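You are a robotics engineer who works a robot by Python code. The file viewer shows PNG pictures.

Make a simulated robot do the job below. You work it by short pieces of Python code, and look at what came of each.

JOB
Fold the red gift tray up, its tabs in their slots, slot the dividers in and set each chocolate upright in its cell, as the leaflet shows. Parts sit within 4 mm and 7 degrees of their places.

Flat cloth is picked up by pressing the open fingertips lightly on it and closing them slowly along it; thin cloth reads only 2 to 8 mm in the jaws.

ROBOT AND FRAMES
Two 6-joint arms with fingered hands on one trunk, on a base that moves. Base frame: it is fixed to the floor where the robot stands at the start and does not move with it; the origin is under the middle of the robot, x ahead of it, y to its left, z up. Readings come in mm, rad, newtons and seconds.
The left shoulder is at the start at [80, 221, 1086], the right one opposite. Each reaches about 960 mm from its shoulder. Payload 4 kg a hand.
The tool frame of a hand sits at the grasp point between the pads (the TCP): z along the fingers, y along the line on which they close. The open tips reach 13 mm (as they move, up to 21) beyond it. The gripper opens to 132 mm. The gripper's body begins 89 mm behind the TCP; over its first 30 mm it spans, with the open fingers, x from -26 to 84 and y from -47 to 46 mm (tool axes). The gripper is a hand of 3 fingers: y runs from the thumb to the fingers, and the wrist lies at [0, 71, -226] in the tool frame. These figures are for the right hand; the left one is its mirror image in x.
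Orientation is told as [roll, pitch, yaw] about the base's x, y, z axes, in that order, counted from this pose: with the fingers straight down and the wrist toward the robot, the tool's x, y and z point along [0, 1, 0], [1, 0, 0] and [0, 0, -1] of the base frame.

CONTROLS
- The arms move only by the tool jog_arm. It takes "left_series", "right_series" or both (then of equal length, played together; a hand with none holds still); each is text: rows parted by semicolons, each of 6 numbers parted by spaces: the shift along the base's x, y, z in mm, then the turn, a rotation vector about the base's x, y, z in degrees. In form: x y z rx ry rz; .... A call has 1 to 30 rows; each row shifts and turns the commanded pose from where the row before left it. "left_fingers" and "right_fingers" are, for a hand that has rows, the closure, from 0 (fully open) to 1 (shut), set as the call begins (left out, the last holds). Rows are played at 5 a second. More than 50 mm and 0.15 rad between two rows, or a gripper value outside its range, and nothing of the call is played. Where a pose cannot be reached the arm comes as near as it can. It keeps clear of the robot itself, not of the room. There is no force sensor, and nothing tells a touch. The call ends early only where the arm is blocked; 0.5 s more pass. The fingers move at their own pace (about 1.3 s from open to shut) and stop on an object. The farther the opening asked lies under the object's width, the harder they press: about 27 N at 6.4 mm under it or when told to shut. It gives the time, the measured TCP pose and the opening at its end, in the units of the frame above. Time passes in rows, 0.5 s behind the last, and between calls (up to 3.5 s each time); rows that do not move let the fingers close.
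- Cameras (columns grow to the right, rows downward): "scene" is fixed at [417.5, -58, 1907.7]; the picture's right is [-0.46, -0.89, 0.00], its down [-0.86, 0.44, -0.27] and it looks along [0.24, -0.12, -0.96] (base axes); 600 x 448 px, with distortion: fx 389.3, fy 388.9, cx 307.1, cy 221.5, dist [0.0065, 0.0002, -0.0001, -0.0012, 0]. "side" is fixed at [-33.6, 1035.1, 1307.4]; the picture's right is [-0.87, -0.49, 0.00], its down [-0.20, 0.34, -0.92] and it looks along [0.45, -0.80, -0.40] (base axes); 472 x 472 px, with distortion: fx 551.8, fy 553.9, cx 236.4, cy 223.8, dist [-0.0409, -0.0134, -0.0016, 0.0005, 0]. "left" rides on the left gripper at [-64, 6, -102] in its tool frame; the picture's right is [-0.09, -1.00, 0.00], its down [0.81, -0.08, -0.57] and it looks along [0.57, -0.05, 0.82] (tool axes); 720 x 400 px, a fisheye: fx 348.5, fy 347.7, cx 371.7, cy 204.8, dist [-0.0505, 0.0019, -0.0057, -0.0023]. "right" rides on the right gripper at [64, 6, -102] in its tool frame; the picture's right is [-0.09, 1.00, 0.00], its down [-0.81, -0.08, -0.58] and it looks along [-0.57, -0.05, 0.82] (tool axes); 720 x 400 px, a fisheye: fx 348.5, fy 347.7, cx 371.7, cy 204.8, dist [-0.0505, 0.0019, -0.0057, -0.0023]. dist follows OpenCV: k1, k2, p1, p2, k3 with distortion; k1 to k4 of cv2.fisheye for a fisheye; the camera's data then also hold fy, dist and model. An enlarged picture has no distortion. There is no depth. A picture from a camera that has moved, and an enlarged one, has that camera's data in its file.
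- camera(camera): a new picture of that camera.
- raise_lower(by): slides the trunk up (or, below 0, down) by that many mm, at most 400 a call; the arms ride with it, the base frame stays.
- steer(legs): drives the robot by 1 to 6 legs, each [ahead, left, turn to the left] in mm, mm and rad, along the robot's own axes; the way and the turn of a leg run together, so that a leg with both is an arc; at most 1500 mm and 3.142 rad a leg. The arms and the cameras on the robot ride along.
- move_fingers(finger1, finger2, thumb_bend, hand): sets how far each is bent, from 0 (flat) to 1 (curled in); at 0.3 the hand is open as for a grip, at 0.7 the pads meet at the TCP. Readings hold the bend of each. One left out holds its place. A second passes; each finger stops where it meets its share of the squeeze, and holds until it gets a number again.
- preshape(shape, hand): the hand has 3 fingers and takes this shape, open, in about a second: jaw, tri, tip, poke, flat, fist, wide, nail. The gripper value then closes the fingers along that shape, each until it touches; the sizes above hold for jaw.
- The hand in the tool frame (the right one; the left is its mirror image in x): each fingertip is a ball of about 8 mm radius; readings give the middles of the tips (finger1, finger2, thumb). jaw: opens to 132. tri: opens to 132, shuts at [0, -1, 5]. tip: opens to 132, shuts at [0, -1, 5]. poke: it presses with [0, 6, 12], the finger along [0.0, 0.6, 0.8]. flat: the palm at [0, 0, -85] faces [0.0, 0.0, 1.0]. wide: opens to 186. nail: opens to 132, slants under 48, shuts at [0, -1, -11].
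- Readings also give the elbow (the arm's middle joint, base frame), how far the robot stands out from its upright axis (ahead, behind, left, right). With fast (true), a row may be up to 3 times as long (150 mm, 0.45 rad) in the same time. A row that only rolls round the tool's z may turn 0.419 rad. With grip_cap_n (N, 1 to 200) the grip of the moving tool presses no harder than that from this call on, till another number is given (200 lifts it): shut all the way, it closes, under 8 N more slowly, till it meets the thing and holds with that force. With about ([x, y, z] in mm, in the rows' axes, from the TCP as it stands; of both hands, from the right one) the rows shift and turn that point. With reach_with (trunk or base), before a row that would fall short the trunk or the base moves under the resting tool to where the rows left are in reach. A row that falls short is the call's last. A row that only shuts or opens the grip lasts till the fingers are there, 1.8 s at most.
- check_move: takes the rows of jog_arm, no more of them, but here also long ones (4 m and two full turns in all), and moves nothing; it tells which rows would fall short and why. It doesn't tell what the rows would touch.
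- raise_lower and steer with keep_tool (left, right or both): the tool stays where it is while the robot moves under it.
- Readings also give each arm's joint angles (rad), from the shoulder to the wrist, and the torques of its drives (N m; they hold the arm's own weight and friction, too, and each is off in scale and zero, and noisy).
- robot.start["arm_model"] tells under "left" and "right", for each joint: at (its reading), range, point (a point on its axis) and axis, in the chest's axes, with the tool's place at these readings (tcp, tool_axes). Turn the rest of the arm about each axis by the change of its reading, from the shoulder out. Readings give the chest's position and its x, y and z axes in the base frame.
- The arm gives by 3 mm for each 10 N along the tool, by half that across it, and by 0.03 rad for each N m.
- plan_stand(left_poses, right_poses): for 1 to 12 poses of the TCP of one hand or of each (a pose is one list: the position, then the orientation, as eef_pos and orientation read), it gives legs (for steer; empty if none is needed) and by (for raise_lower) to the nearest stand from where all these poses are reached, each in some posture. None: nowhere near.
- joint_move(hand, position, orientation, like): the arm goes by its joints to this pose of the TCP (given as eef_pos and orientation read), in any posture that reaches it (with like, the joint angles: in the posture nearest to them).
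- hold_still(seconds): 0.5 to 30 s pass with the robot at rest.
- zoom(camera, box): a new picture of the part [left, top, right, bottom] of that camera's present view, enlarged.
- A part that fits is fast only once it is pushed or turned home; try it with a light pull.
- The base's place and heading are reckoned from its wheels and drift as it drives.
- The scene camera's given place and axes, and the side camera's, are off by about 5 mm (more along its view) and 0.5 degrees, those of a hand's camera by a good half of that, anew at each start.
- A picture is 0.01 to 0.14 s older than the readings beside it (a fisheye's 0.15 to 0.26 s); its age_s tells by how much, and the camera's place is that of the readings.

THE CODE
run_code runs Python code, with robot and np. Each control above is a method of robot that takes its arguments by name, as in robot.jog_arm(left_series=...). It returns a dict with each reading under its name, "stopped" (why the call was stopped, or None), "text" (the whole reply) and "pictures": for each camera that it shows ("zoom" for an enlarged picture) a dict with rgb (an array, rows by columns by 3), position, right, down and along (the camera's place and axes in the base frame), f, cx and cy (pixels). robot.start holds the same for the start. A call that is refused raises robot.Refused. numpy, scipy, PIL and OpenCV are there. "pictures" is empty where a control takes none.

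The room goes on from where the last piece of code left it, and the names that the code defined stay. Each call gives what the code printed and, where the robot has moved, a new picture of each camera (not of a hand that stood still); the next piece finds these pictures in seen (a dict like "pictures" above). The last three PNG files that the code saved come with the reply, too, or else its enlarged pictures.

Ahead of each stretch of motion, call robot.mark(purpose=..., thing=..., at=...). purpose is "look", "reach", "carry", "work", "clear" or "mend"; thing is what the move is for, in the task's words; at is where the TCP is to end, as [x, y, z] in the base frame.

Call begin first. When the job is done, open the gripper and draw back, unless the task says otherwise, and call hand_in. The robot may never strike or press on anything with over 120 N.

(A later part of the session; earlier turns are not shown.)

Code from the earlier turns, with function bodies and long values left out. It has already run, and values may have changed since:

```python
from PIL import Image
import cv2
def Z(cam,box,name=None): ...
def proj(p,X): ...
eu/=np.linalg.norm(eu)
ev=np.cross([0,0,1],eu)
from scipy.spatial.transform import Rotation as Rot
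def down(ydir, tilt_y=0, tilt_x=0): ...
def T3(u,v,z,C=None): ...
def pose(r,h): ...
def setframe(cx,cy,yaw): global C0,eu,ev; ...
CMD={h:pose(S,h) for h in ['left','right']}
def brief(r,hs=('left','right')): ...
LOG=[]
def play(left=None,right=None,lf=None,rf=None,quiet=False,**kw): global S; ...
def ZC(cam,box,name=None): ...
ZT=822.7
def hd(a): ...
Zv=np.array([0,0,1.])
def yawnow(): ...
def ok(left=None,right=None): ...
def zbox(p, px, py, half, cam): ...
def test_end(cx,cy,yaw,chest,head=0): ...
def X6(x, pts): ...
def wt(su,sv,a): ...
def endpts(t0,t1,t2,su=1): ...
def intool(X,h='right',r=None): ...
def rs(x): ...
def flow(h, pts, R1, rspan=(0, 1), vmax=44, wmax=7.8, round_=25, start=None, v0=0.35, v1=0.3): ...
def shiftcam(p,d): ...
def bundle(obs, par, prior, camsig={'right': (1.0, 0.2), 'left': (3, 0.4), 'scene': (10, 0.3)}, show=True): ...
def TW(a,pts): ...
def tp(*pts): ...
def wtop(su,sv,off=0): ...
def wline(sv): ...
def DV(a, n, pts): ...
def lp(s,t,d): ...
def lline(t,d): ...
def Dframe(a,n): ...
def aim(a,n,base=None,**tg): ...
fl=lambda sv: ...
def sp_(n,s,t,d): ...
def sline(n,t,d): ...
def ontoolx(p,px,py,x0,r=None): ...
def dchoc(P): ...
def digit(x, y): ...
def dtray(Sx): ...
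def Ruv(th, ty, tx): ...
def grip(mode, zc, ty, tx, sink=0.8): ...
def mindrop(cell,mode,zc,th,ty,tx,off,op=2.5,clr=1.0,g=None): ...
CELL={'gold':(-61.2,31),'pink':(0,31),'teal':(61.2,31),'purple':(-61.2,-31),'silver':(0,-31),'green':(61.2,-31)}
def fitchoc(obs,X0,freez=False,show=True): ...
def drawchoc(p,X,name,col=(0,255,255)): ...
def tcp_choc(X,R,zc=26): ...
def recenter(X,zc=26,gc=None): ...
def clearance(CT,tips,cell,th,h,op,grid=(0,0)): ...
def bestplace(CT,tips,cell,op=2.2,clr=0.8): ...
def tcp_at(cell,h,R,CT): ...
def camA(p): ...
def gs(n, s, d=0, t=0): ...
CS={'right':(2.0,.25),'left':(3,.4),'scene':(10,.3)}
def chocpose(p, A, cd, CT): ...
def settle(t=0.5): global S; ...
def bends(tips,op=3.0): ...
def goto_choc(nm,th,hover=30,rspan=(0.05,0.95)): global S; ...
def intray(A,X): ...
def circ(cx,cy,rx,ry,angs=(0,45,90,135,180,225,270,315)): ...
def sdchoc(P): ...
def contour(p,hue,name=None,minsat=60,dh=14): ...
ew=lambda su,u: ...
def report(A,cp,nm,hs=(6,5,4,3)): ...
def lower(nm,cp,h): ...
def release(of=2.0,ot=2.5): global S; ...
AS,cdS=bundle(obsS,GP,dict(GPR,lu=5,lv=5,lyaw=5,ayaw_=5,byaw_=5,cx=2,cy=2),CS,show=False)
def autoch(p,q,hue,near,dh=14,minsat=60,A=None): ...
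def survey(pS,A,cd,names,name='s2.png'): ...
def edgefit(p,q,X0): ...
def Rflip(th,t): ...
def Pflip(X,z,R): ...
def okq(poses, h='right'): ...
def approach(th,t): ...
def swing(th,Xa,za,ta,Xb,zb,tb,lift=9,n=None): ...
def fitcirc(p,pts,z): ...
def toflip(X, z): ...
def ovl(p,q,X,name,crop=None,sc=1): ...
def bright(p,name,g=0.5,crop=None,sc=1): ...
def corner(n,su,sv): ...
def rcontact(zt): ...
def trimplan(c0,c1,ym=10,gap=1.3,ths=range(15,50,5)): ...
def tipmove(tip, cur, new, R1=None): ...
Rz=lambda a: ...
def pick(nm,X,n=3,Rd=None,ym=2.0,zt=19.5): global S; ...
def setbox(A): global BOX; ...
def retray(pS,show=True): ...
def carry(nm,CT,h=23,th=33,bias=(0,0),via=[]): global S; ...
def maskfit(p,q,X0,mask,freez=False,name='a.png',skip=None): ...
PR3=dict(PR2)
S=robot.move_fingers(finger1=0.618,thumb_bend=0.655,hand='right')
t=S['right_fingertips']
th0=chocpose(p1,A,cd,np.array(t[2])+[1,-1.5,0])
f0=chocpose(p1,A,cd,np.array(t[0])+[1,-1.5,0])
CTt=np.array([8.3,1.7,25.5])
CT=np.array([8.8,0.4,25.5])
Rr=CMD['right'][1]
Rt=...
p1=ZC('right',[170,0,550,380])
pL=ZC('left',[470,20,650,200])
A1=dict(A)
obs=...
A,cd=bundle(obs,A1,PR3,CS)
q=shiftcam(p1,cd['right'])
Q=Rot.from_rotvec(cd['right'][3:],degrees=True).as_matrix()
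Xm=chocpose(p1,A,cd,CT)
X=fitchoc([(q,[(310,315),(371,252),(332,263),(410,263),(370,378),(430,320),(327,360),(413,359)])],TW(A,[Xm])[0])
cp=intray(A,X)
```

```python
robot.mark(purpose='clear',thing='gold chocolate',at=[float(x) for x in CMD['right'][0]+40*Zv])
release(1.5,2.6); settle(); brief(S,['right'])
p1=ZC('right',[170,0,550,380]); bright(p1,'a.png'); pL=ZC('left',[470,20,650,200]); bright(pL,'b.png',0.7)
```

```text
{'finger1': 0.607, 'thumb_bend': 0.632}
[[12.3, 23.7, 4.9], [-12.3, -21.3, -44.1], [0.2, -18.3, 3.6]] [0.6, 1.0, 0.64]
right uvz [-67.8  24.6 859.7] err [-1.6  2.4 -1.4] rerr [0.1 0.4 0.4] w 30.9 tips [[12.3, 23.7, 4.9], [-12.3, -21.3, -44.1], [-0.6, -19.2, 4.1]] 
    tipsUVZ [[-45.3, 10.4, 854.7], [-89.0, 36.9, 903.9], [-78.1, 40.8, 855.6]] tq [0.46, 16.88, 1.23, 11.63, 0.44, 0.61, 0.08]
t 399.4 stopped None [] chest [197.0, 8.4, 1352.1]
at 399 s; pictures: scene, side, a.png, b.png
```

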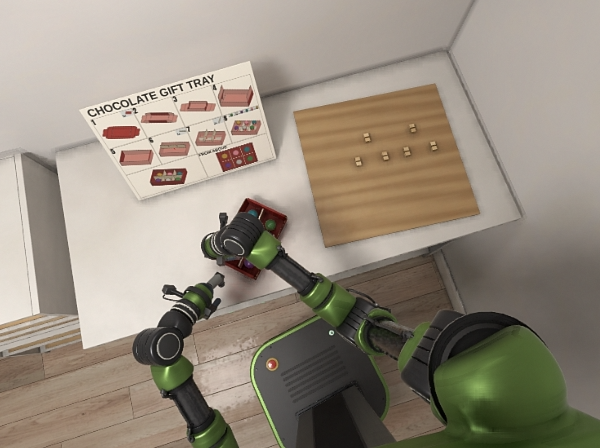

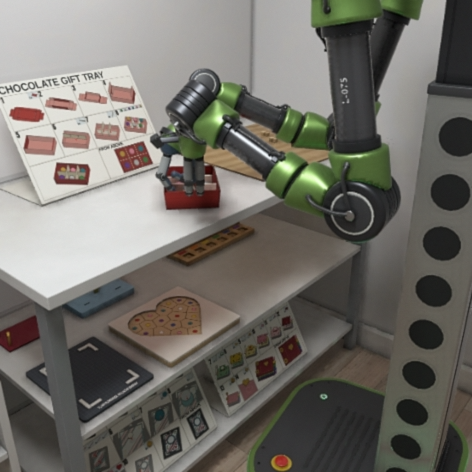

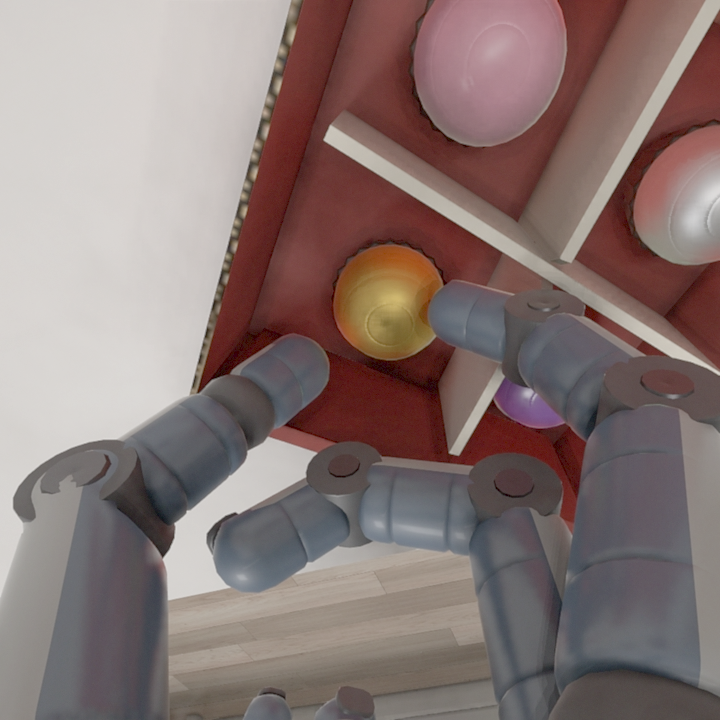

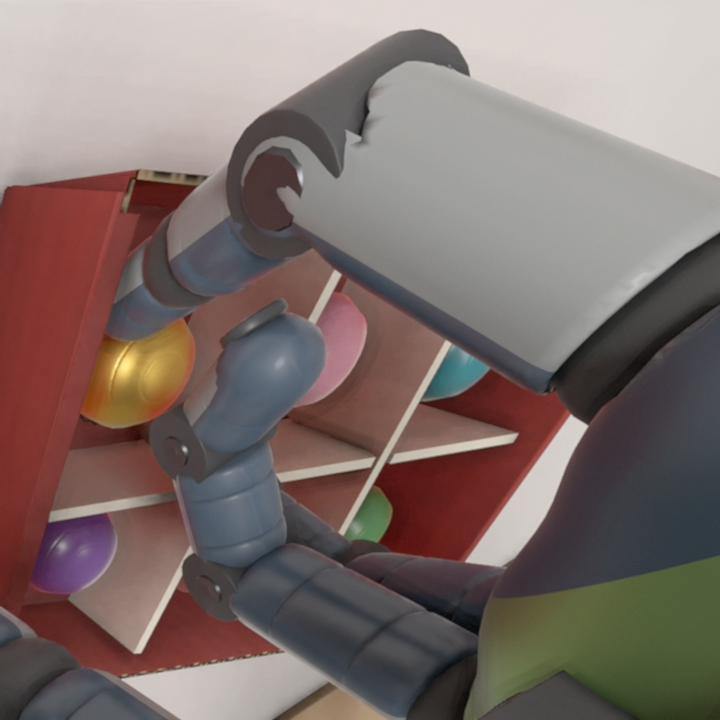

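```python
A1=dict(A); A1.update(lyaw=5,lv=0,byaw_=-8,cx=A['cx']-2,cy=A['cy']+1)
obs=[('right',p1,[(gs('b',1),327,135),(gs('b',1,1,-1.5),344,111),(gs('b',[10,50],0,0),700,362),(lp(-28.7,0,0),566,260),(lp(-1,0,0),455,453),(lline(0,0),715,8),(wline(1),296,5),(wline(1),196,385),(fl(1),353,2),(fl(1),249,331),(tp([-90.9,60,0],[-90.9,0,0]),266,328),(tp([-90.9,60,0],[-90.9,0,0]),437,388)])]
A,cd=bundle(obs,A1,PR3,CS)
q=shiftcam(p1,cd['right']); Q=Rot.from_rotvec(cd['right'][3:],degrees=True).as_matrix()
X=fitchoc([(q,[(331,297),(389,240),(352,251),(428,252),(390,360),(348,342),(428,345)])],TW(A,[[-61,30,0]])[0]); cp=intray(A,X); print(cp.round(1))
for nm,L in (('pink',[(410,75),(567,45),(483,147)]),('silver',[(624,203),(705,120),(697,264)])):
    print(nm,intray(A,fitchoc([(q,L)],TW(A,[[*CELL[nm],0]])[0],show=False)).round(1))
t=S['right_fingertips']; th0=chocpose(p1,A,cd,np.array(t[2])+[1,-1.5,0]); f0=chocpose(p1,A,cd,np.array(t[0])+[1,-1.5,0]); print(th0.round(1),f0.round(1))
```

```text
{'cx': '699.1±1.9', 'cy': '-25.3±1.9', 'yaw': '36.7±0.3', 'F': '84.6±0.5', 'N': '85.3±1.5', 'lu': '0.0±0.7', 'lv': '-0.6±0.5', 'lh': '35.7±0.2', 'lyaw': '4.5±0.4', 'lpitch': '0.0±0.0', 'llean': '-0.0±0.1', 'hl': '88.4±0.2', 'H': '36.0±0.2', 'hs': '57.9±0.2', 'ayaw_': '5.7±6.0', 'byaw_': '-9.1±0.5'}
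right [-0.1  0.2 -1.4 -0.1 -0.  -0. ] res mm [ 0.1 -0.   0.2 -0.3 -0.9 -0.6  1.8 -0.1  0.1  0.   0.1 -0.1  0.1 -0.2  0.9 -0.7]
choc [683.1  39.2 822.7] res [ 0.1 -0.2  0.8  1.   0.2  0.2  0.5]
[-61.3  25.8   0. ]
pink [-2. 29.  0.]
silver [ -3.2 -33.7   0. ]
[-78.1  44.3  31.3] [-45.6  13.5  30.6]
at 399 s; pictures: none, as the robot has not moved
```

```python
tip=np.array(t[0]); Rr=CMD['right'][1]
Rt=[tipmove(tip,f0,g,Rz(a)@Rr) for g,a in (([-48.0,11.5,32.6],-6),([-52.5,9.0,32.6],-13),([-57.3,8.2,32.0],-19))]; ok(right=Rt)
robot.mark(purpose='work',thing='gold chocolate',at=[float(x) for x in Rt[-1][0]])
play(right=Rt,quiet=True); settle(); brief(S,['right'])
p1=ZC('right',[170,0,550,380]); bright(p1,'a.png'); pL=ZC('left',[470,20,650,200]); bright(pL,'b.png',0.7)
```

```text
right uvz [-74.7  25.7 862.6] err [-2.6  2.3  0.1] rerr [0.2 0.1 0.1] w 31.5 tips [[12.0, 25.7, 4.3], [-12.3, -21.3, -44.1], [-0.6, -19.2, 4.1]] 
    tipsUVZ [[-58.0, 2.8, 858.2], [-90.7, 44.1, 906.8], [-79.0, 44.4, 858.5]] tq [0.59, 14.88, 1.0, 11.14, 0.24, 0.69, 0.09]
t 401.3 stopped None [] chest [196.9, 8.5, 1352.0]
at 401 s; pictures: scene, right, side, a.png, b.png
```

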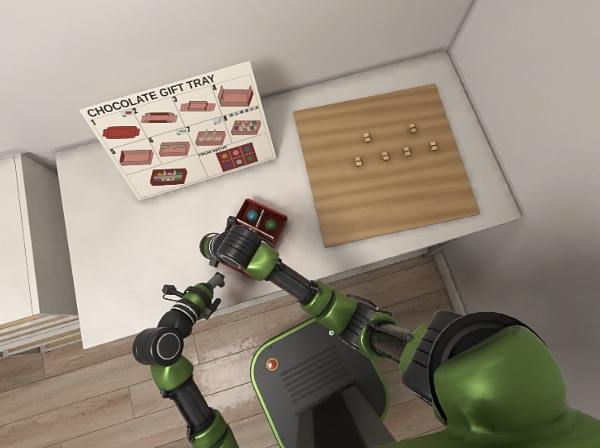

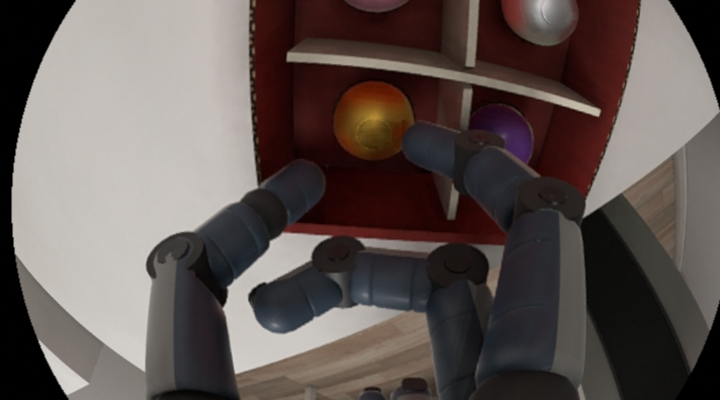

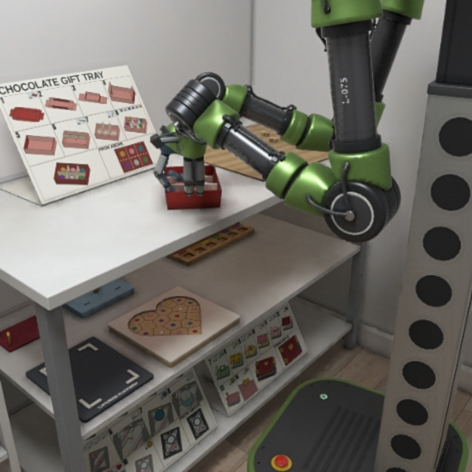

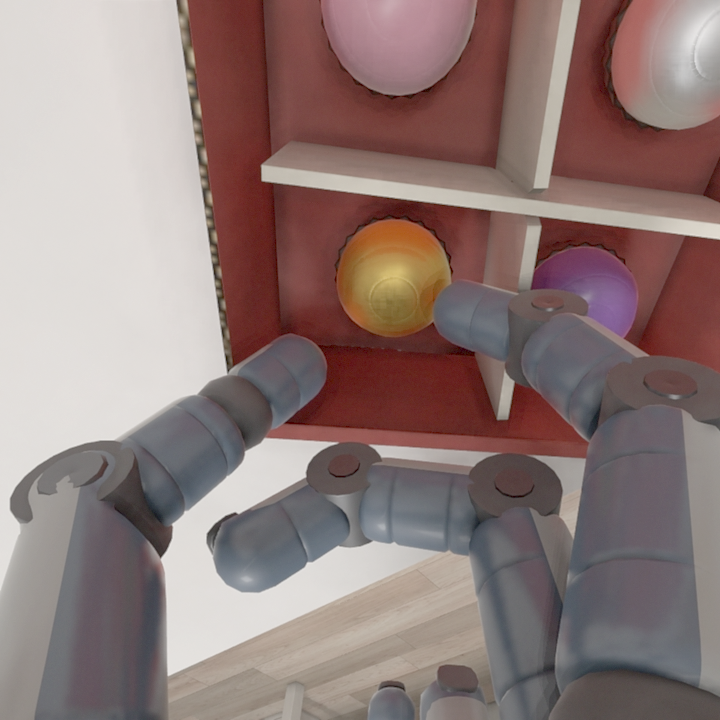

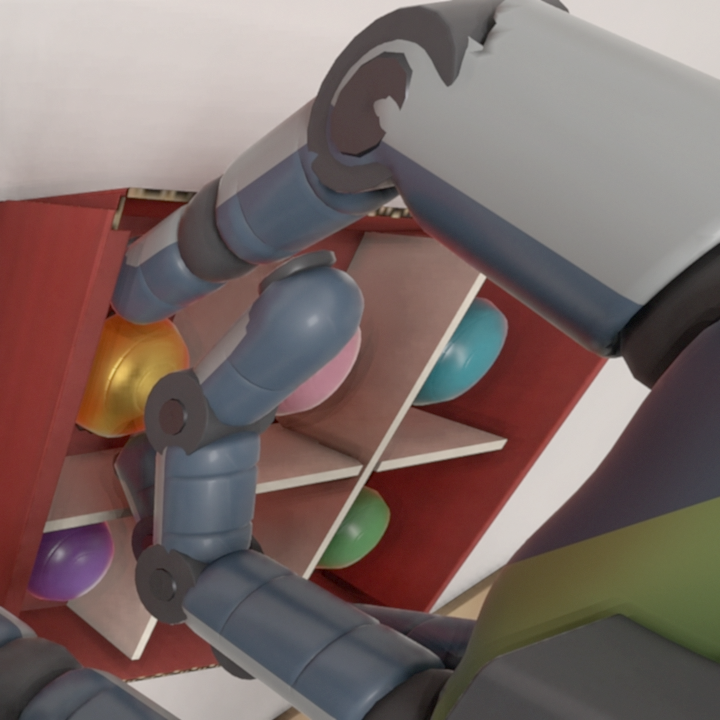

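```python
A1=dict(A); A1.update(cx=A['cx']-3,cy=A['cy']-0.5)
obs=[('right',p1,[(gs('b',1),262,173),(gs('b',1,1,-1.5),289,142),(gs('b',[10,50],0,0),718,232),(lp(-28.7,0,0),541,188),(lp(-31.9,0,0),533,217),(lp(-1,0,0),504,419),(lline(0,0),571,0),(wline(1),184,5),(wline(1),228,365),(fl(1),264,20),(fl(1),279,330),(fl(-1),718,160),(fl(-1),641,340),(tp([-90.9,60,0],[-90.9,0,0]),330,346),(tp([-90.9,60,0],[-90.9,0,0]),470,354)])]
A,cd=bundle(obs,A1,PR3,CS)
q=shiftcam(p1,cd['right']); Q=Rot.from_rotvec(cd['right'][3:],degrees=True).as_matrix()
X=fitchoc([(q,[(334,270),(393,215),(355,226),(433,227),(453,270),(393,337),(351,319),(428,326)])],TW(A,[[-61,30,0]])[0]); cp=intray(A,X); print(cp.round(1))
for nm,L in (('pink',[(319,10),(478,10),(397,98)]),('silver',[(604,65),(670,131),(632,5)]),('purple',[(588,242),(545,255),(638,295),(625,255)])):
    print(nm,intray(A,fitchoc([(q,L)],TW(A,[[*CELL[nm],0]])[0],show=False)).round(1))
t=S['right_fingertips']; th0=chocpose(p1,A,cd,np.array(t[2])+[1,-1.5,0]); f0=chocpose(p1,A,cd,np.array(t[0])+[1,-1.5,0]); print(th0.round(1),f0.round(1))
```

```text
{'cx': '697.1±1.9', 'cy': '-26.4±1.9', 'yaw': '36.9±0.4', 'F': '85.1±0.6', 'N': '85.3±1.5', 'lu': '-2.7±0.6', 'lv': '-0.2±0.5', 'lh': '35.8±0.2', 'lyaw': '5.7±0.5', 'lpitch': '0.0±0.0', 'llean': '-0.0±0.1', 'hl': '88.4±0.2', 'H': '35.9±0.2', 'hs': '58.1±0.2', 'ayaw_': '5.7±6.0', 'byaw_': '-7.2±0.5'}
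right [-0.3  0.2 -0.7 -0.2  0.2 -0. ] res mm [ 0.2  0.1  0.8 -0.6 -0.6 -0.7  2.7  0.6 -0.5 -0.4  0.3  0.3  0.1 -0.1  0.2 -0.1 -0.5  0.3  0.3 -0.7]
choc [681.2  36.4 822.7] res [0.4 0.  0.8 0.7 0.4 0.4 0.5 0.6]
[-59.7  25.    0. ]
pink [-0.8 29.3  0. ]
silver [ -2.3 -35.1   0. ]
purple [-62.6 -30.1   0. ]
[-78.1  49.8  35. ] [-57.7   7.9  34.9]
at 401 s; pictures: none, as the robot has not moved
```

```python
Pr,Rr=CMD['right']
play(right=[(Pr+1.6*eu-1.2*Zv-0.3*ev,Rr),(Pr+2.4*eu-2.6*Zv-0.3*ev,Rr)],quiet=True)
S=robot.move_fingers(finger1=0.636,thumb_bend=0.65,hand='right'); settle(); brief(S,['right'])
p1=ZC('right',[170,0,550,380]); bright(p1,'a.png'); pL=ZC('left',[470,20,650,200]); bright(pL,'b.png',0.7)
```

```text
right uvz [-71.4  23.9 860.3] err [-1.8  0.8  0.4] rerr [0.3 0.2 0.1] w 23.2 tips [[11.9, 19.8, 4.8], [-12.3, -21.3, -44.1], [-0.5, -17.3, 5.7]] 
    tipsUVZ [[-56.0, 6.8, 855.4], [-87.4, 42.4, 904.5], [-75.3, 40.8, 854.6]] tq [0.56, 16.09, 1.06, 12.0, 0.19, 0.69, 0.09]
t 404.0 stopped None [] chest [196.9, 8.4, 1352.1]
at 404 s; pictures: scene, right, side, a.png, b.png
```

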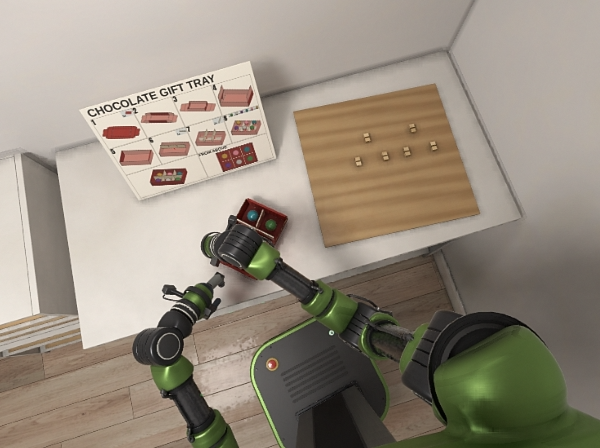

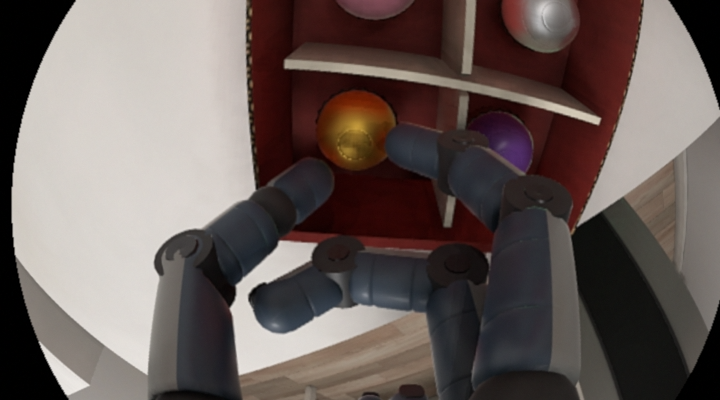

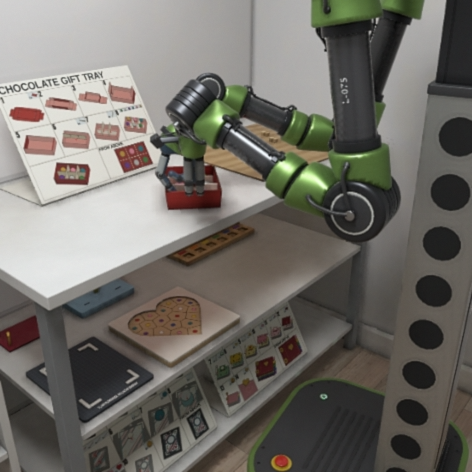

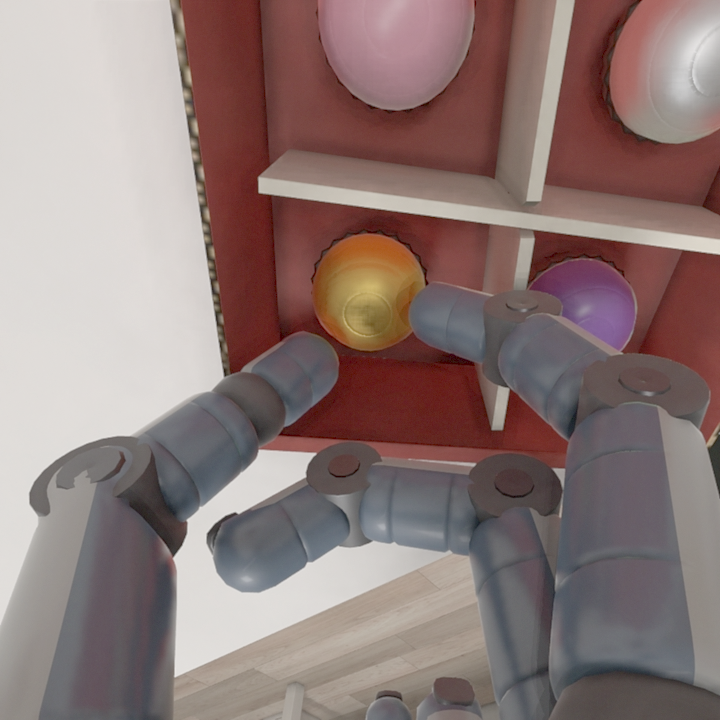

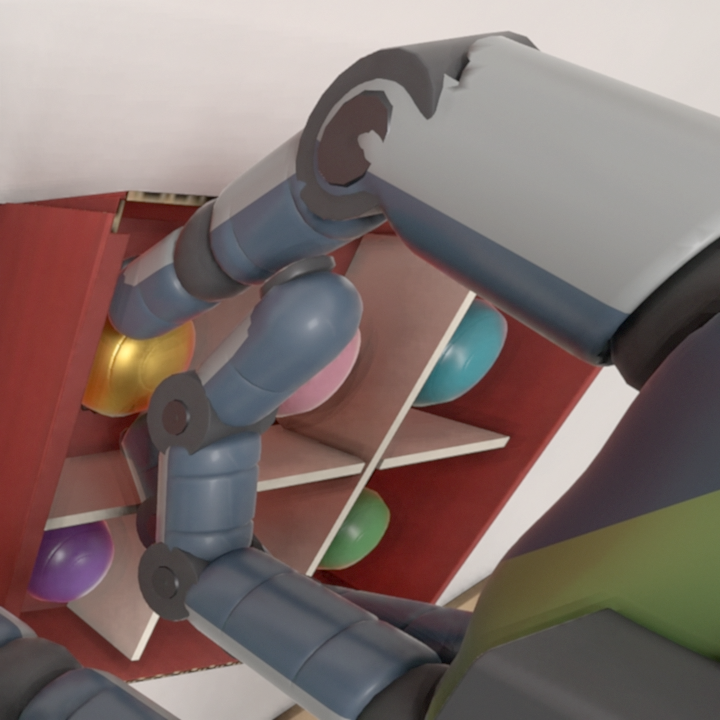

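```python
A1=dict(A)
obs=[('right',p1,[(gs('b',1),259,185),(gs('b',1,1,-1.5),286,151),(gs('b',[10,50],0,0),718,244),(lp(-28.7,0,0),534,201),(lp(-31.9,0,0),527,230),(lp(-1,0,0),497,430),(lline(0,0),565,0),(wline(1),177,5),(wline(1),225,368),(fl(1),261,20),(fl(1),278,330),(fl(-1),718,168),(fl(-1),642,345),(tp([-90.9,60,0],[-90.9,0,0]),345,358),(tp([-90.9,60,0],[-90.9,0,0]),470,364)])]
A,cd=bundle(obs,A1,PR3,CS)
q=shiftcam(p1,cd['right']); Q=Rot.from_rotvec(cd['right'][3:],degrees=True).as_matrix()
X=fitchoc([(q,[(310,285),(369,229),(330,241),(409,241),(428,280),(369,352),(327,333),(405,340)])],TW(A,[[-61,30,0]])[0]); cp=intray(A,X); print(cp.round(1))
for nm,L in (('pink',[(316,25),(476,25),(395,112)]),('silver',[(602,78),(668,145),(630,15)]),('purple',[(586,253),(543,266),(636,305),(623,266)])):
    print(nm,intray(A,fitchoc([(q,L)],TW(A,[[*CELL[nm],0]])[0],show=False)).round(1))
t=S['right_fingertips']; th0=chocpose(p1,A,cd,np.array(t[2])+[1,-1.5,0]); f0=chocpose(p1,A,cd,np.array(t[0])+[1,-1.5,0]); print(th0.round(1),f0.round(1)); print(S['right_joint angles'])
```

```text
{'cx': '697.0±1.9', 'cy': '-26.8±1.9', 'yaw': '37.1±0.4', 'F': '84.9±0.6', 'N': '85.3±1.5', 'lu': '-2.2±0.6', 'lv': '0.1±0.4', 'lh': '35.8±0.2', 'lyaw': '5.0±0.4', 'lpitch': '0.0±0.0', 'llean': '-0.0±0.1', 'hl': '88.4±0.2', 'H': '35.9±0.2', 'hs': '58.1±0.2', 'ayaw_': '5.7±6.0', 'byaw_': '-7.1±0.4'}
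right [ 0.   0.1 -1.  -0.2 -0.  -0. ] res mm [-0.4  0.1  0.6 -0.3 -0.2 -0.6  2.6  0.5 -0.6  0.  -0.1 -0.   0.1 -0.2  0.1 -0.2 -0.2  0.3  0.6 -0.5]
choc [685.3  40.7 822.7] res [0.5 0.2 0.9 1.3 0.5 0.6 0.6 0.8]
[-60.9  31.3   0. ]
pink [-0.6 29.1  0. ]
silver [ -2.2 -35.1   0. ]
purple [-62.6 -30.    0. ]
[-74.1  47.   30.7] [-55.3  12.7  31.6]
[-0.539, 0.12, 0.0, 1.864, 0.199, -1.307, 2.864]
at 404 s; pictures: none, as the robot has not moved
```

```python
last=None
for i,(a,r) in enumerate(LOG):
    s=r.get('right_shape')
    if s!=last: print(i,r['clock'],s,r['right_bend'],r['right_fingertips']); last=s
seenb={}
for a,r in LOG:
    for h in('left','right'):
        b=r[h+'_bend']
        if abs(b[0]-b[2])<0.03 and r[h+'_shape']!='nail': seenb[round(b[0],1)]=(h,r[h+'_shape'],b,r[h+'_fingertips'],r[h+'_grip_width'])
for k in sorted(seenb): print(seenb[k])
print([ (j['range']) for j in robot.start['arm_model']['right']['joints']] if 'joints' in robot.start['arm_model']['right'] else robot.start['arm_model']['right'])
```

```text
0 24.8 nail [0.62, 0.62, 0.48] [[12.0, 28.2, -11.5], [-11.8, 28.5, -10.8], [0.4, -28.6, -12.3]]
6 41.0 jaw [0.64, 0.64, 0.64] [[11.7, 17.3, 5.1], [-12.4, 18.1, 5.0], [-0.3, -17.3, 4.5]]
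18 71.2 nail [0.62, 0.62, 0.48] [[11.8, 28.3, -11.3], [-11.2, 28.3, -11.2], [-0.1, -29.3, -12.2]]
22 83.3 wide [0.02, 0.02, 0.07] [[11.6, 102.3, -13.1], [-11.7, 102.0, -12.5], [-0.5, -103.0, -14.4]]
98 250.1 fingers [0.57, 0.9, 0.57] [[12.3, 28.6, 3.9], [-11.7, -19.9, -25.4], [-0.9, -31.8, 3.6]]
('right', 'wide', [0.32, 0.32, 0.32], [[12.7, 70.0, 6.4], [-12.9, 70.2, 5.6], [0.0, -71.1, 3.8]], 127.4)
('left', 'wide', [0.38, 0.38, 0.38], [[-12.2, 60.8, 5.3], [12.0, 62.0, 5.6], [-0.3, -61.6, 4.6]], 106.1)
('left', 'wide', [0.46, 0.46, 0.45], [[-12.0, 47.9, 5.6], [11.6, 48.3, 5.2], [-0.3, -50.3, 3.9]], 81.5)
('right', 'fingers', [0.61, 1.0, 0.63], [[11.9, 24.0, 4.9], [-12.3, -21.3, -44.1], [-0.6, -19.2, 4.1]], 30.6)
('right', 'wide', [0.68, 0.68, 0.68], [[11.0, 10.5, 5.3], [-11.6, 9.8, 4.8], [-0.2, -11.4, 4.3]], 6.8)
{'at': [0.10681, 1.41738, 0.0, 2.29109, 0.07191, 1.88024, -0.06004], 'range': [[-1.8675, 1.8675], [-1.15192, 2.16421], [0.0, 0.0], [0.03491, 2.56563], [-2.86234, 2.86234], [-2.00713, 2.00713], [-3.00197, 3.00197]], 'point': [[76.7, -221.1, 103.9], [77.0, -221.0, 0.3], [187.6, -232.9, -16.6], [451.3, -261.1, -18.5], [424.4, -258.3, 94.1], [299.7, -245.0, 290.0], [254.9, -245.0, 236.2]], 'axis': [[0.0027, 0.0002, -1.0], [-0.1065, -0.9943, -0.0005], [0.0, 0.0, 0.0], [-0.1065, -0.9943, -0.0005], [-0.5362, 0.0571, 0.8421], [-0.0462, -0.9982, 0.0382], [-0.6394, 0.0001, -0.7688]], 'slides': [False, False, False, False, False, False, False], 'tcp': [230.0, -245.0, 64.1], 'tool_axes': [[0.0, 1.0, 0.0001], [1.0, 0.0, 0.0044], [0.0044, 0.0001, -1.0]]}
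at 404 s; pictures: none, as the robot has not moved
```

```python
setframe(697.0,-26.8,37.1)
Pr,Rr=CMD['right']; up=[(Pr+7*Zv,Rr),(Pr+24*Zv,Rr)]
TH=np.array([0,-63.0,4.2]); Rp=down(-hd(yawnow()+10))
def at(tip,g,R,off=(0,0,0)): return (T3(g[0]+off[0],g[1]+off[1],ZT+g[2]+off[2])-R@tip,R)
OFF=(1.5,-2.0,1.0)
Ph,_=at(TH,[-75,-17,47],Rp,OFF)
Rt=flow('right',[Ph+9*Zv+12*ev,Ph],Rp,start=up[-1],vmax=22,round_=10); print(len(Rt)); ok(right=up+Rt)
robot.mark(purpose='reach',thing='long divider',at=[float(x) for x in Ph-14*Zv])
play(right=up,quiet=True,grip_cap_n=10)
play(right=Rt,rf=0.405,quiet=True); settle(); brief(S,['right'])
p1=ZC('right',[100,0,500,400]); bright(p1,'a.png'); pL=ZC('left',[470,20,650,200]); bright(pL,'b.png',0.7)
```

```text
7
right uvz [-65.7 -79.1 876.2] err [-3.1  2.   1.3] rerr [ 0.4 -0.   0.3] w 109.1 tips [[12.3, 63.9, 5.1], [-11.6, 62.9, 5.1], [-0.3, -64.9, 3.9]] 
    tipsUVZ [[-42.2, -139.7, 870.7], [-65.9, -143.0, 870.8], [-77.6, -15.3, 872.6]] tq [0.55, 9.54, 1.08, 11.64, 0.2, 0.63, 0.1]
t 407.3 stopped None [] chest [196.9, 8.0, 1351.7]
at 407 s; pictures: scene, right, side, a.png, b.png
```

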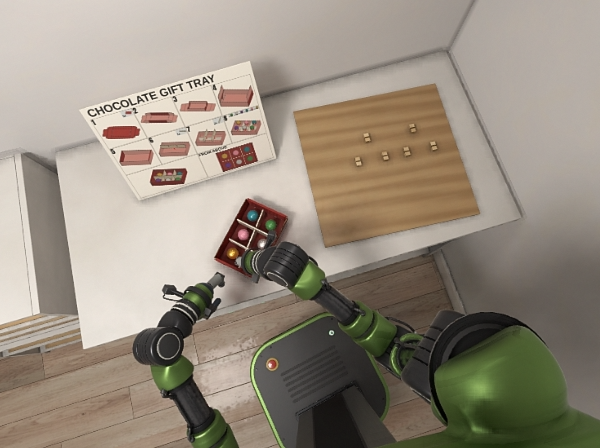

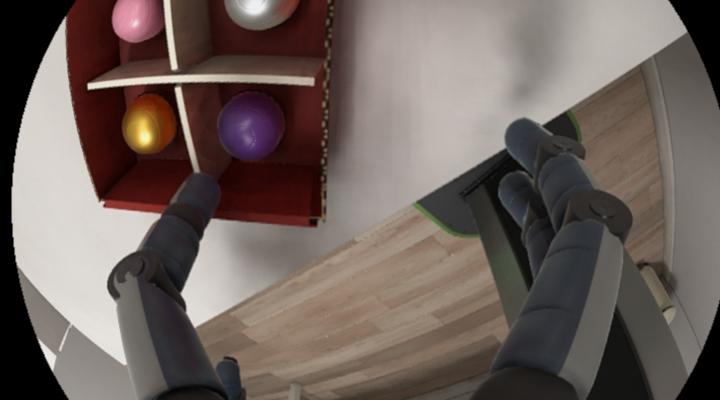

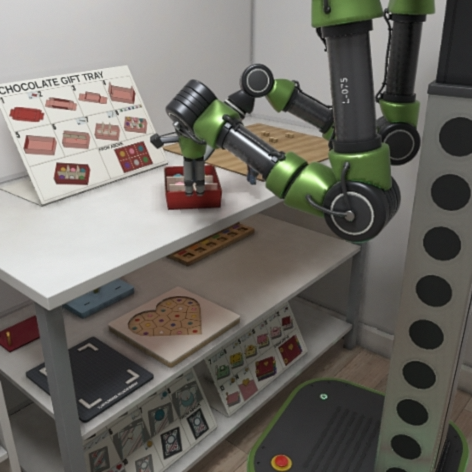

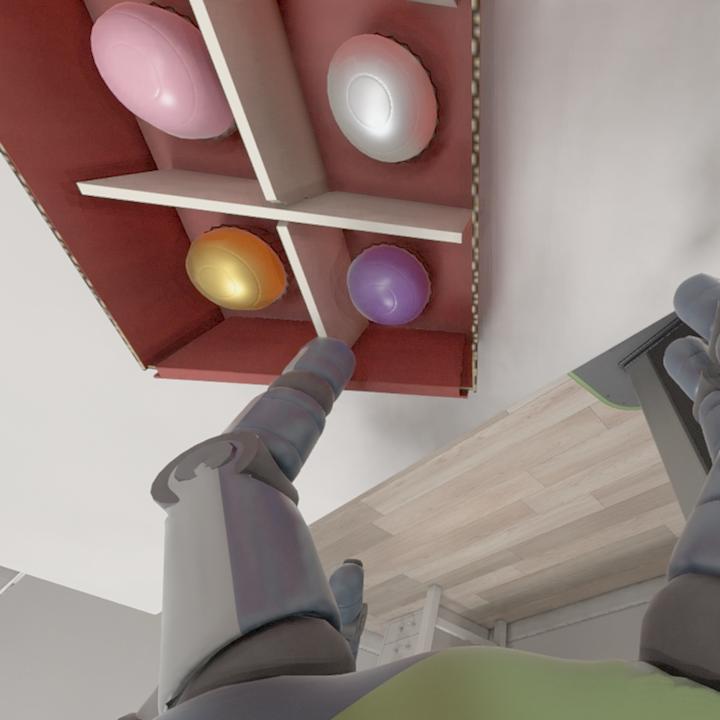

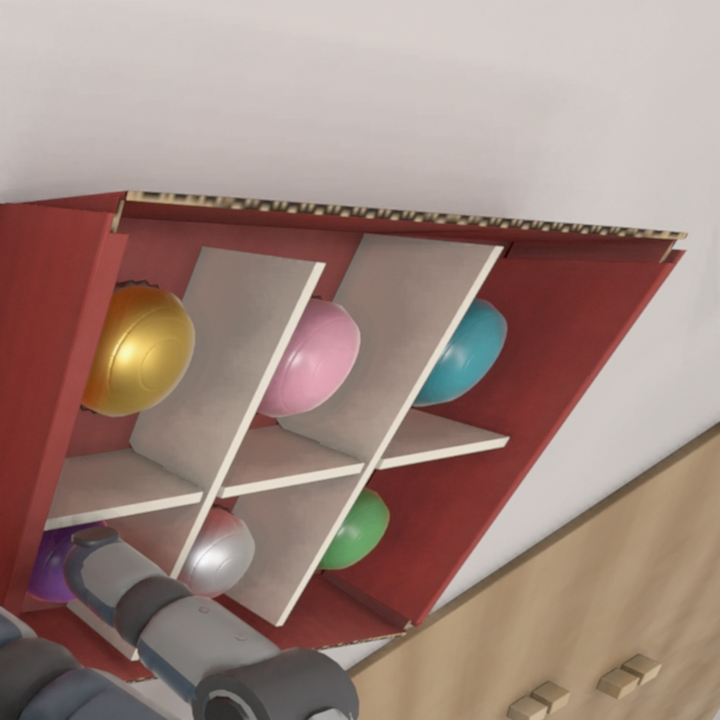

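```python
pS=Z('scene',[205,190,300,285]); AN=retray(pS); survey(pS,AN,cdS,['gold','green','pink','teal'],'s3.png')
A1=dict(A)
obs=[('right',p1,[(gs('b',1),79,188),(gs('b',1,1,-1.5),169,169),(gs('b',-1),461,238),(gs('b',-1,1,-1.5),470,209),(lp(-28.7,0,0),271,200),(lp(-31.9,0,0),282,222),(lline(0,0),197,0),(wtop(-1,1),144,369),(wtop(-1,-1),474,391),(wline(1),0,147),(wline(-1),476,0),(fl(1),222,315),(tp([-90.9,60,0],[-90.9,0,0]),240,317),(tp([-90.9,60,0],[-90.9,0,0]),465,334)])]
A,cd=bundle(obs,A1,PR3,CS)
q=shiftcam(p1,cd['right'])
for nm,L in (('gold',[(186,262),(230,225),(288,278),(245,310)]),('silver',[(328,80),(370,33),(440,110),(395,163)]),('purple',[(347,282),(388,242),(432,283),(388,325)])):
    print(nm,intray(A,fitchoc([(q,L)],TW(A,[[*CELL[nm],0]])[0],show=False)).round(1))
t=S['right_fingertips']; th0=chocpose(p1,A,cd,np.array(t[2])+[1,-1.5,0]); print(th0.round(1))
P,R=pose(S,'right'); im=(255*(p1['rgb']/255.)**0.5).astype(np.uint8)
c=P+R@(np.array(t[2])+[1,-1.5,0]); d=c-p1['position']; d/=np.linalg.norm(d); e1=np.cross(d,Zv); e1/=np.linalg.norm(e1); e2=np.cross(d,e1)
a=np.linspace(0,2*np.pi,60); cv2.polylines(im,[proj(p1,c+8*(np.cos(a)[:,None]*e1+np.sin(a)[:,None]*e2)).round().astype(np.int32)],True,(0,255,0),1)
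Image.fromarray(cv2.resize(im[200:440,220:460],None,fx=3,fy=3,interpolation=cv2.INTER_CUBIC)).save('a.png')
```

```text
(-94, -55, 42) 20.6 13.0 0.51
(-94, 55, 42) 6.1 10.0 0.99
(94, -55, 42) 0.0 -1.1 0.98
(94, 55, 42) -3.5 4.5 0.98
tray [695.11 -25.61  37.37] moved [-3.18 -0.49  2.01] res px [ 0.2 -0.1 -0.3  0.1  0.1 -0. ]
gold [-59.4  32.1] off [1.6 1.3] res 0.15 dr 0.31
green [ 60.1 -27.6] off [-0.9  3.2] res 0.24 dr 0.25
pink [ 1.2 30.4] off [ 1.2 -0.4] res 0.13 dr 0.41
teal [62.3 32.3] off [1.3 1.5] res 0.2 dr 0.31
{'cx': '697.4±1.9', 'cy': '-25.9±2.0', 'yaw': '37.1±0.3', 'F': '84.6±0.9', 'N': '84.7±1.0', 'lu': '-1.5±0.5', 'lv': '0.4±0.7', 'lh': '35.7±0.2', 'lyaw': '4.6±0.6', 'lpitch': '0.0±0.0', 'llean': '-0.0±0.1', 'hl': '88.4±0.2', 'H': '35.9±0.2', 'hs': '58.0±0.2', 'ayaw_': '5.7±6.0', 'byaw_': '-6.9±0.6'}
right [-0.1 -0.2 -0.1 -0.1  0.2 -0. ] res mm [-0.4  0.2  0.5 -0.2 -0.5 -0.2  1.2  0.2  1.2  3.4 -1.7 -1.2  0.1 -0.2 -0.1  0.1 -0.1 -0.3  0.1 -0.1 -0.2  0. ]
gold [-60.3  33.    0. ]
silver [ -0.4 -34.1   0. ]
purple [-61.9 -27.7   0. ]
[-76.4 -15.   49.7]
at 407 s; pictures: s3.png, a.png
```

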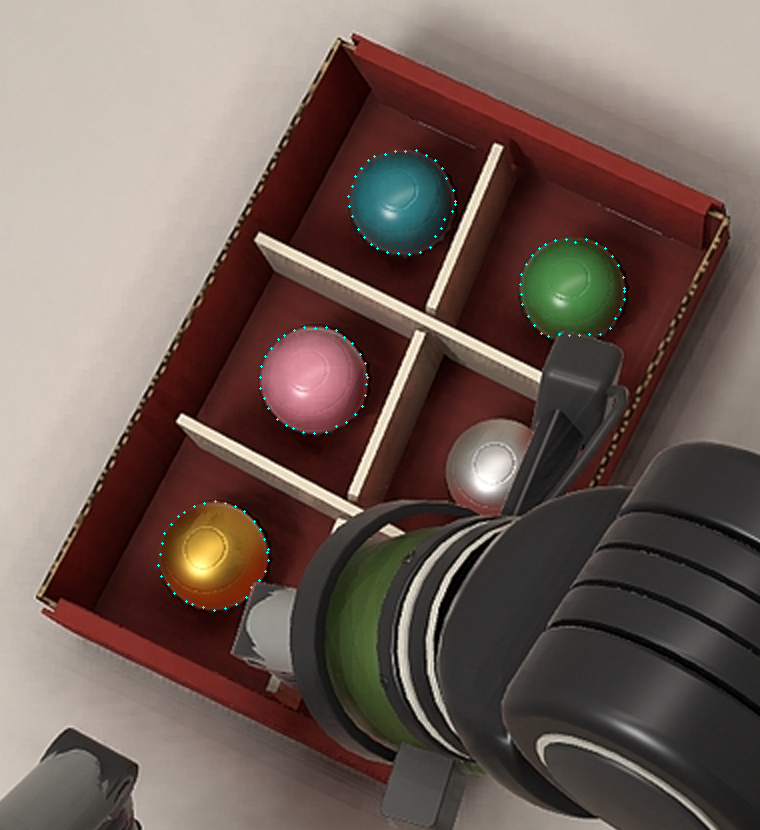

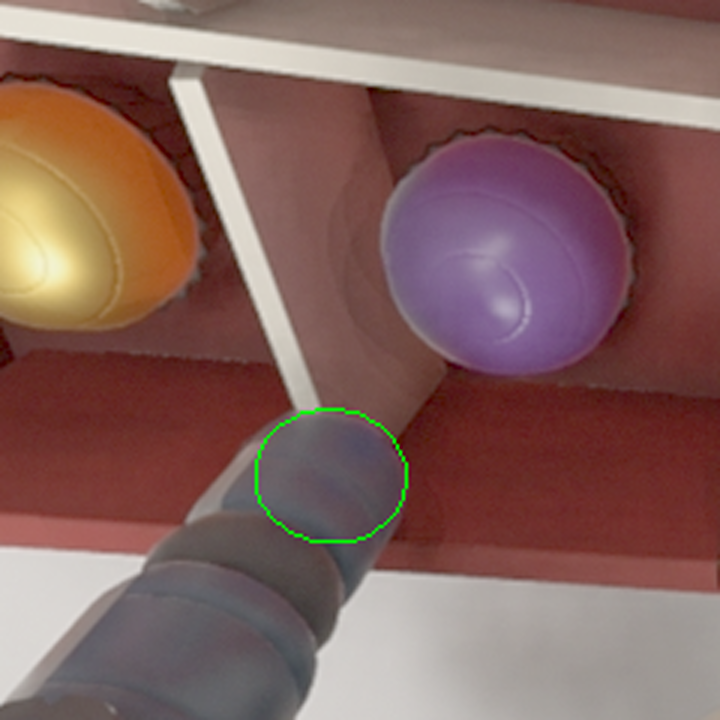

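```python
tip=np.array(t[2])
Rt=[tipmove(tip,th0,g) for g in ([-76.6,-18,44],[-76.8,-18.2,34.8],[-75.5,-14,34],[-72,-10.5,33.5],[-67.5,-9.0,33.0])]; ok(right=Rt)
robot.mark(purpose='work',thing='long divider',at=[float(x) for x in Rt[-1][0]])
play(right=Rt,quiet=True); settle(); brief(S,['right'])
p1=ZC('right',[100,0,500,400]); bright(p1,'a.png'); pL=ZC('left',[470,20,650,200]); bright(pL,'b.png',0.7)
```

```text
right uvz [-54.2 -72.6 857.5] err [-0.5  2.4 -0.7] rerr [ 0.4 -0.   0.3] w 109.1 tips [[12.3, 63.9, 5.1], [-11.6, 62.9, 5.1], [-0.3, -64.9, 3.9]] 
    tipsUVZ [[-30.7, -133.3, 852.0], [-54.4, -136.6, 852.1], [-66.0, -8.8, 853.9]] tq [0.41, 8.36, 0.94, 11.84, 0.23, 0.64, 0.09]
t 409.1 stopped None [] chest [197.0, 8.0, 1351.7]
at 409 s; pictures: scene, right, side, a.png, b.png
```

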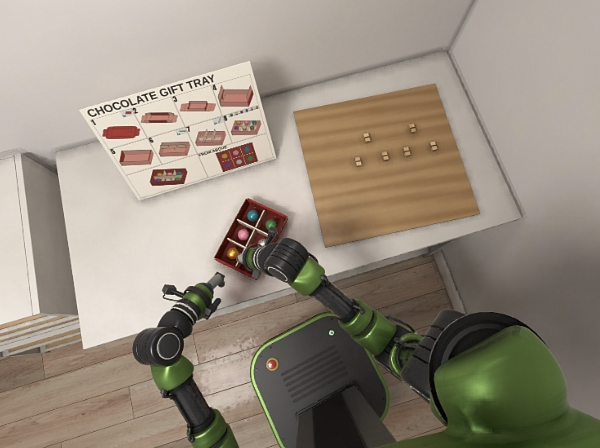

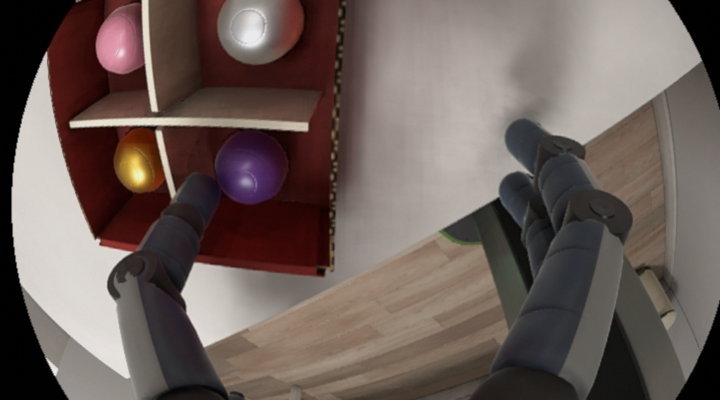

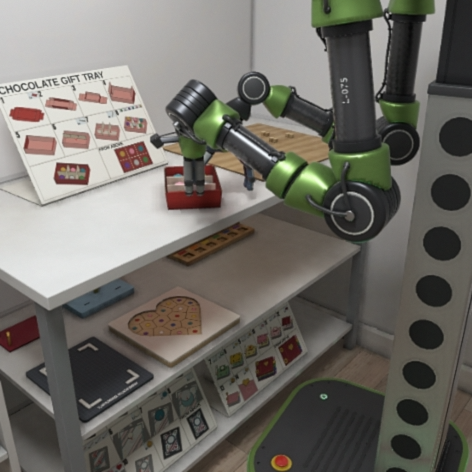

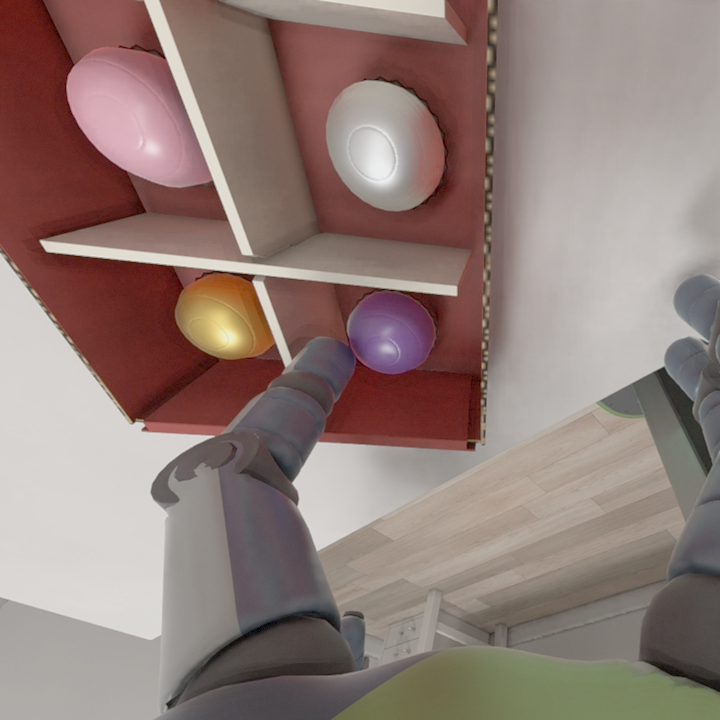

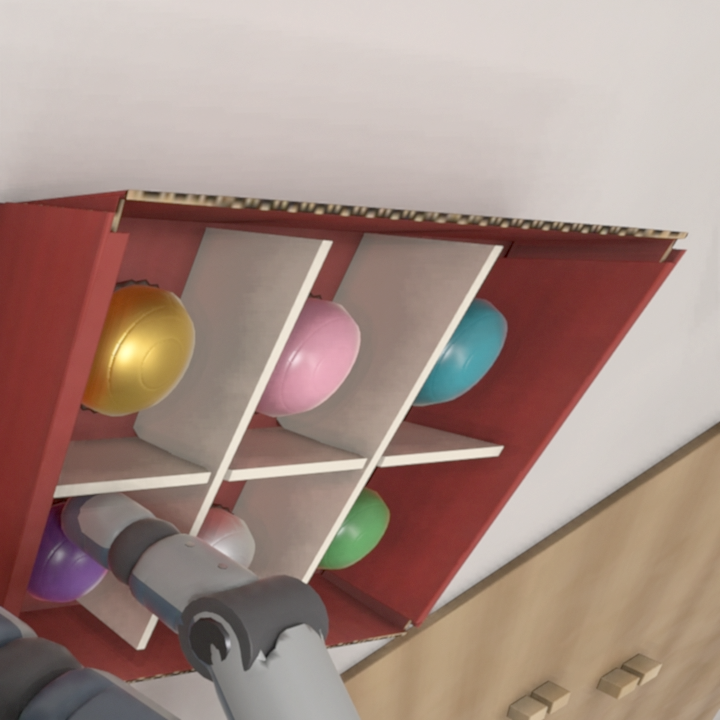

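```python
A1=dict(A); A1.update(lyaw=1,lv=2,byaw_=-3)
obs=[('right',p1,[(gs('b',1),43,245),(gs('b',1,1,-1.5),146,211),(gs('b',-1),457,290),(gs('b',-1,1,-1.5),471,250),(lp(-28.7,0,0),247,254),(lp(-31.9,0,0),258,277),(lline(0,0),151,0),(lline(0,0),288,362),(wtop(-1,1),132,421),(wtop(-1,-1),483,443),(wline(1),0,252),(wline(-1),493,0),(fl(1),221,360),(gs('a',-1),445,10),(gs('a',-1,1,1.5),466,44),(tp([-90.9,60,0],[-90.9,0,0]),240,361),(tp([-90.9,60,0],[-90.9,0,0]),470,376)])]
A,cd=bundle(obs,A1,PR3,CS)
q=shiftcam(p1,cd['right'])
for nm,L in (('silver',[(326,125),(372,77),(448,160),(398,211)]),('purple',[(347,330),(392,289),(438,332),(392,374)])):
    print(nm,intray(A,fitchoc([(q,L)],TW(A,[[*CELL[nm],0]])[0],show=False)).round(1))
t=S['right_fingertips']; th0=chocpose(p1,A,cd,np.array(t[2])+[1,-1.5,0]); print(th0.round(1),rcontact(th0[2]))
```

```text
{'cx': '695.9±1.9', 'cy': '-24.7±2.0', 'yaw': '37.3±0.3', 'F': '83.4±1.0', 'N': '84.8±1.0', 'lu': '-1.2±0.6', 'lv': '2.9±0.7', 'lh': '35.8±0.2', 'lyaw': '0.6±0.4', 'lpitch': '0.0±0.0', 'llean': '-0.0±0.1', 'hl': '88.4±0.2', 'H': '35.8±0.2', 'hs': '58.1±0.2', 'ayaw_': '-2.6±0.6', 'byaw_': '-2.5±0.4'}
right [ 0.4 -0.3 -0.8  0.3  0.  -0. ] res mm [-1.3  0.2  0.3  0.2 -0.5  0.1 -0.1 -0.4  2.1  3.4 -0.5 -1.1 -0.9 -0.6 -0.3  1.1  0.3  0.7 -0.4  0.1  0.5 -0.7 -0.3  0.3  0.5  1.2  0.7]
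silver [ -0.6 -33.8   0. ]
purple [-62.8 -27.3   0. ]
[-63.   -7.   30.9] 18.0
at 409 s; pictures: none, as the robot has not moved
```

```python
Pr,Rr=CMD['right']
Rt=[(Pr-2.4*eu-2.0*ev,Rr),(Pr-2.4*eu-5.3*ev,Rr)]
robot.mark(purpose='work',thing='purple chocolate',at=[float(x) for x in Rt[-1][0]])
play(right=Rt,quiet=True); settle(); brief(S,['right'])
p1=ZC('right',[100,0,500,400]); bright(p1,'a.png'); pL=ZC('left',[470,20,650,200]); bright(pL,'b.png',0.7)
```

```text
right uvz [-58.1 -77.8 856.5] err [-2.   2.5 -1.7] rerr [ 0.4 -0.1  0.3] w 109.2 tips [[12.3, 63.9, 5.1], [-11.6, 62.9, 5.1], [-0.3, -64.9, 3.9]] 
    tipsUVZ [[-34.6, -138.5, 851.0], [-58.3, -141.7, 851.1], [-70.0, -14.0, 853.0]] tq [0.57, 8.62, 1.14, 11.38, 0.32, 0.57, 0.06]
t 410.5 stopped None [] chest [196.9, 8.0, 1351.7]
at 410 s; pictures: scene, right, side, a.png, b.png
```

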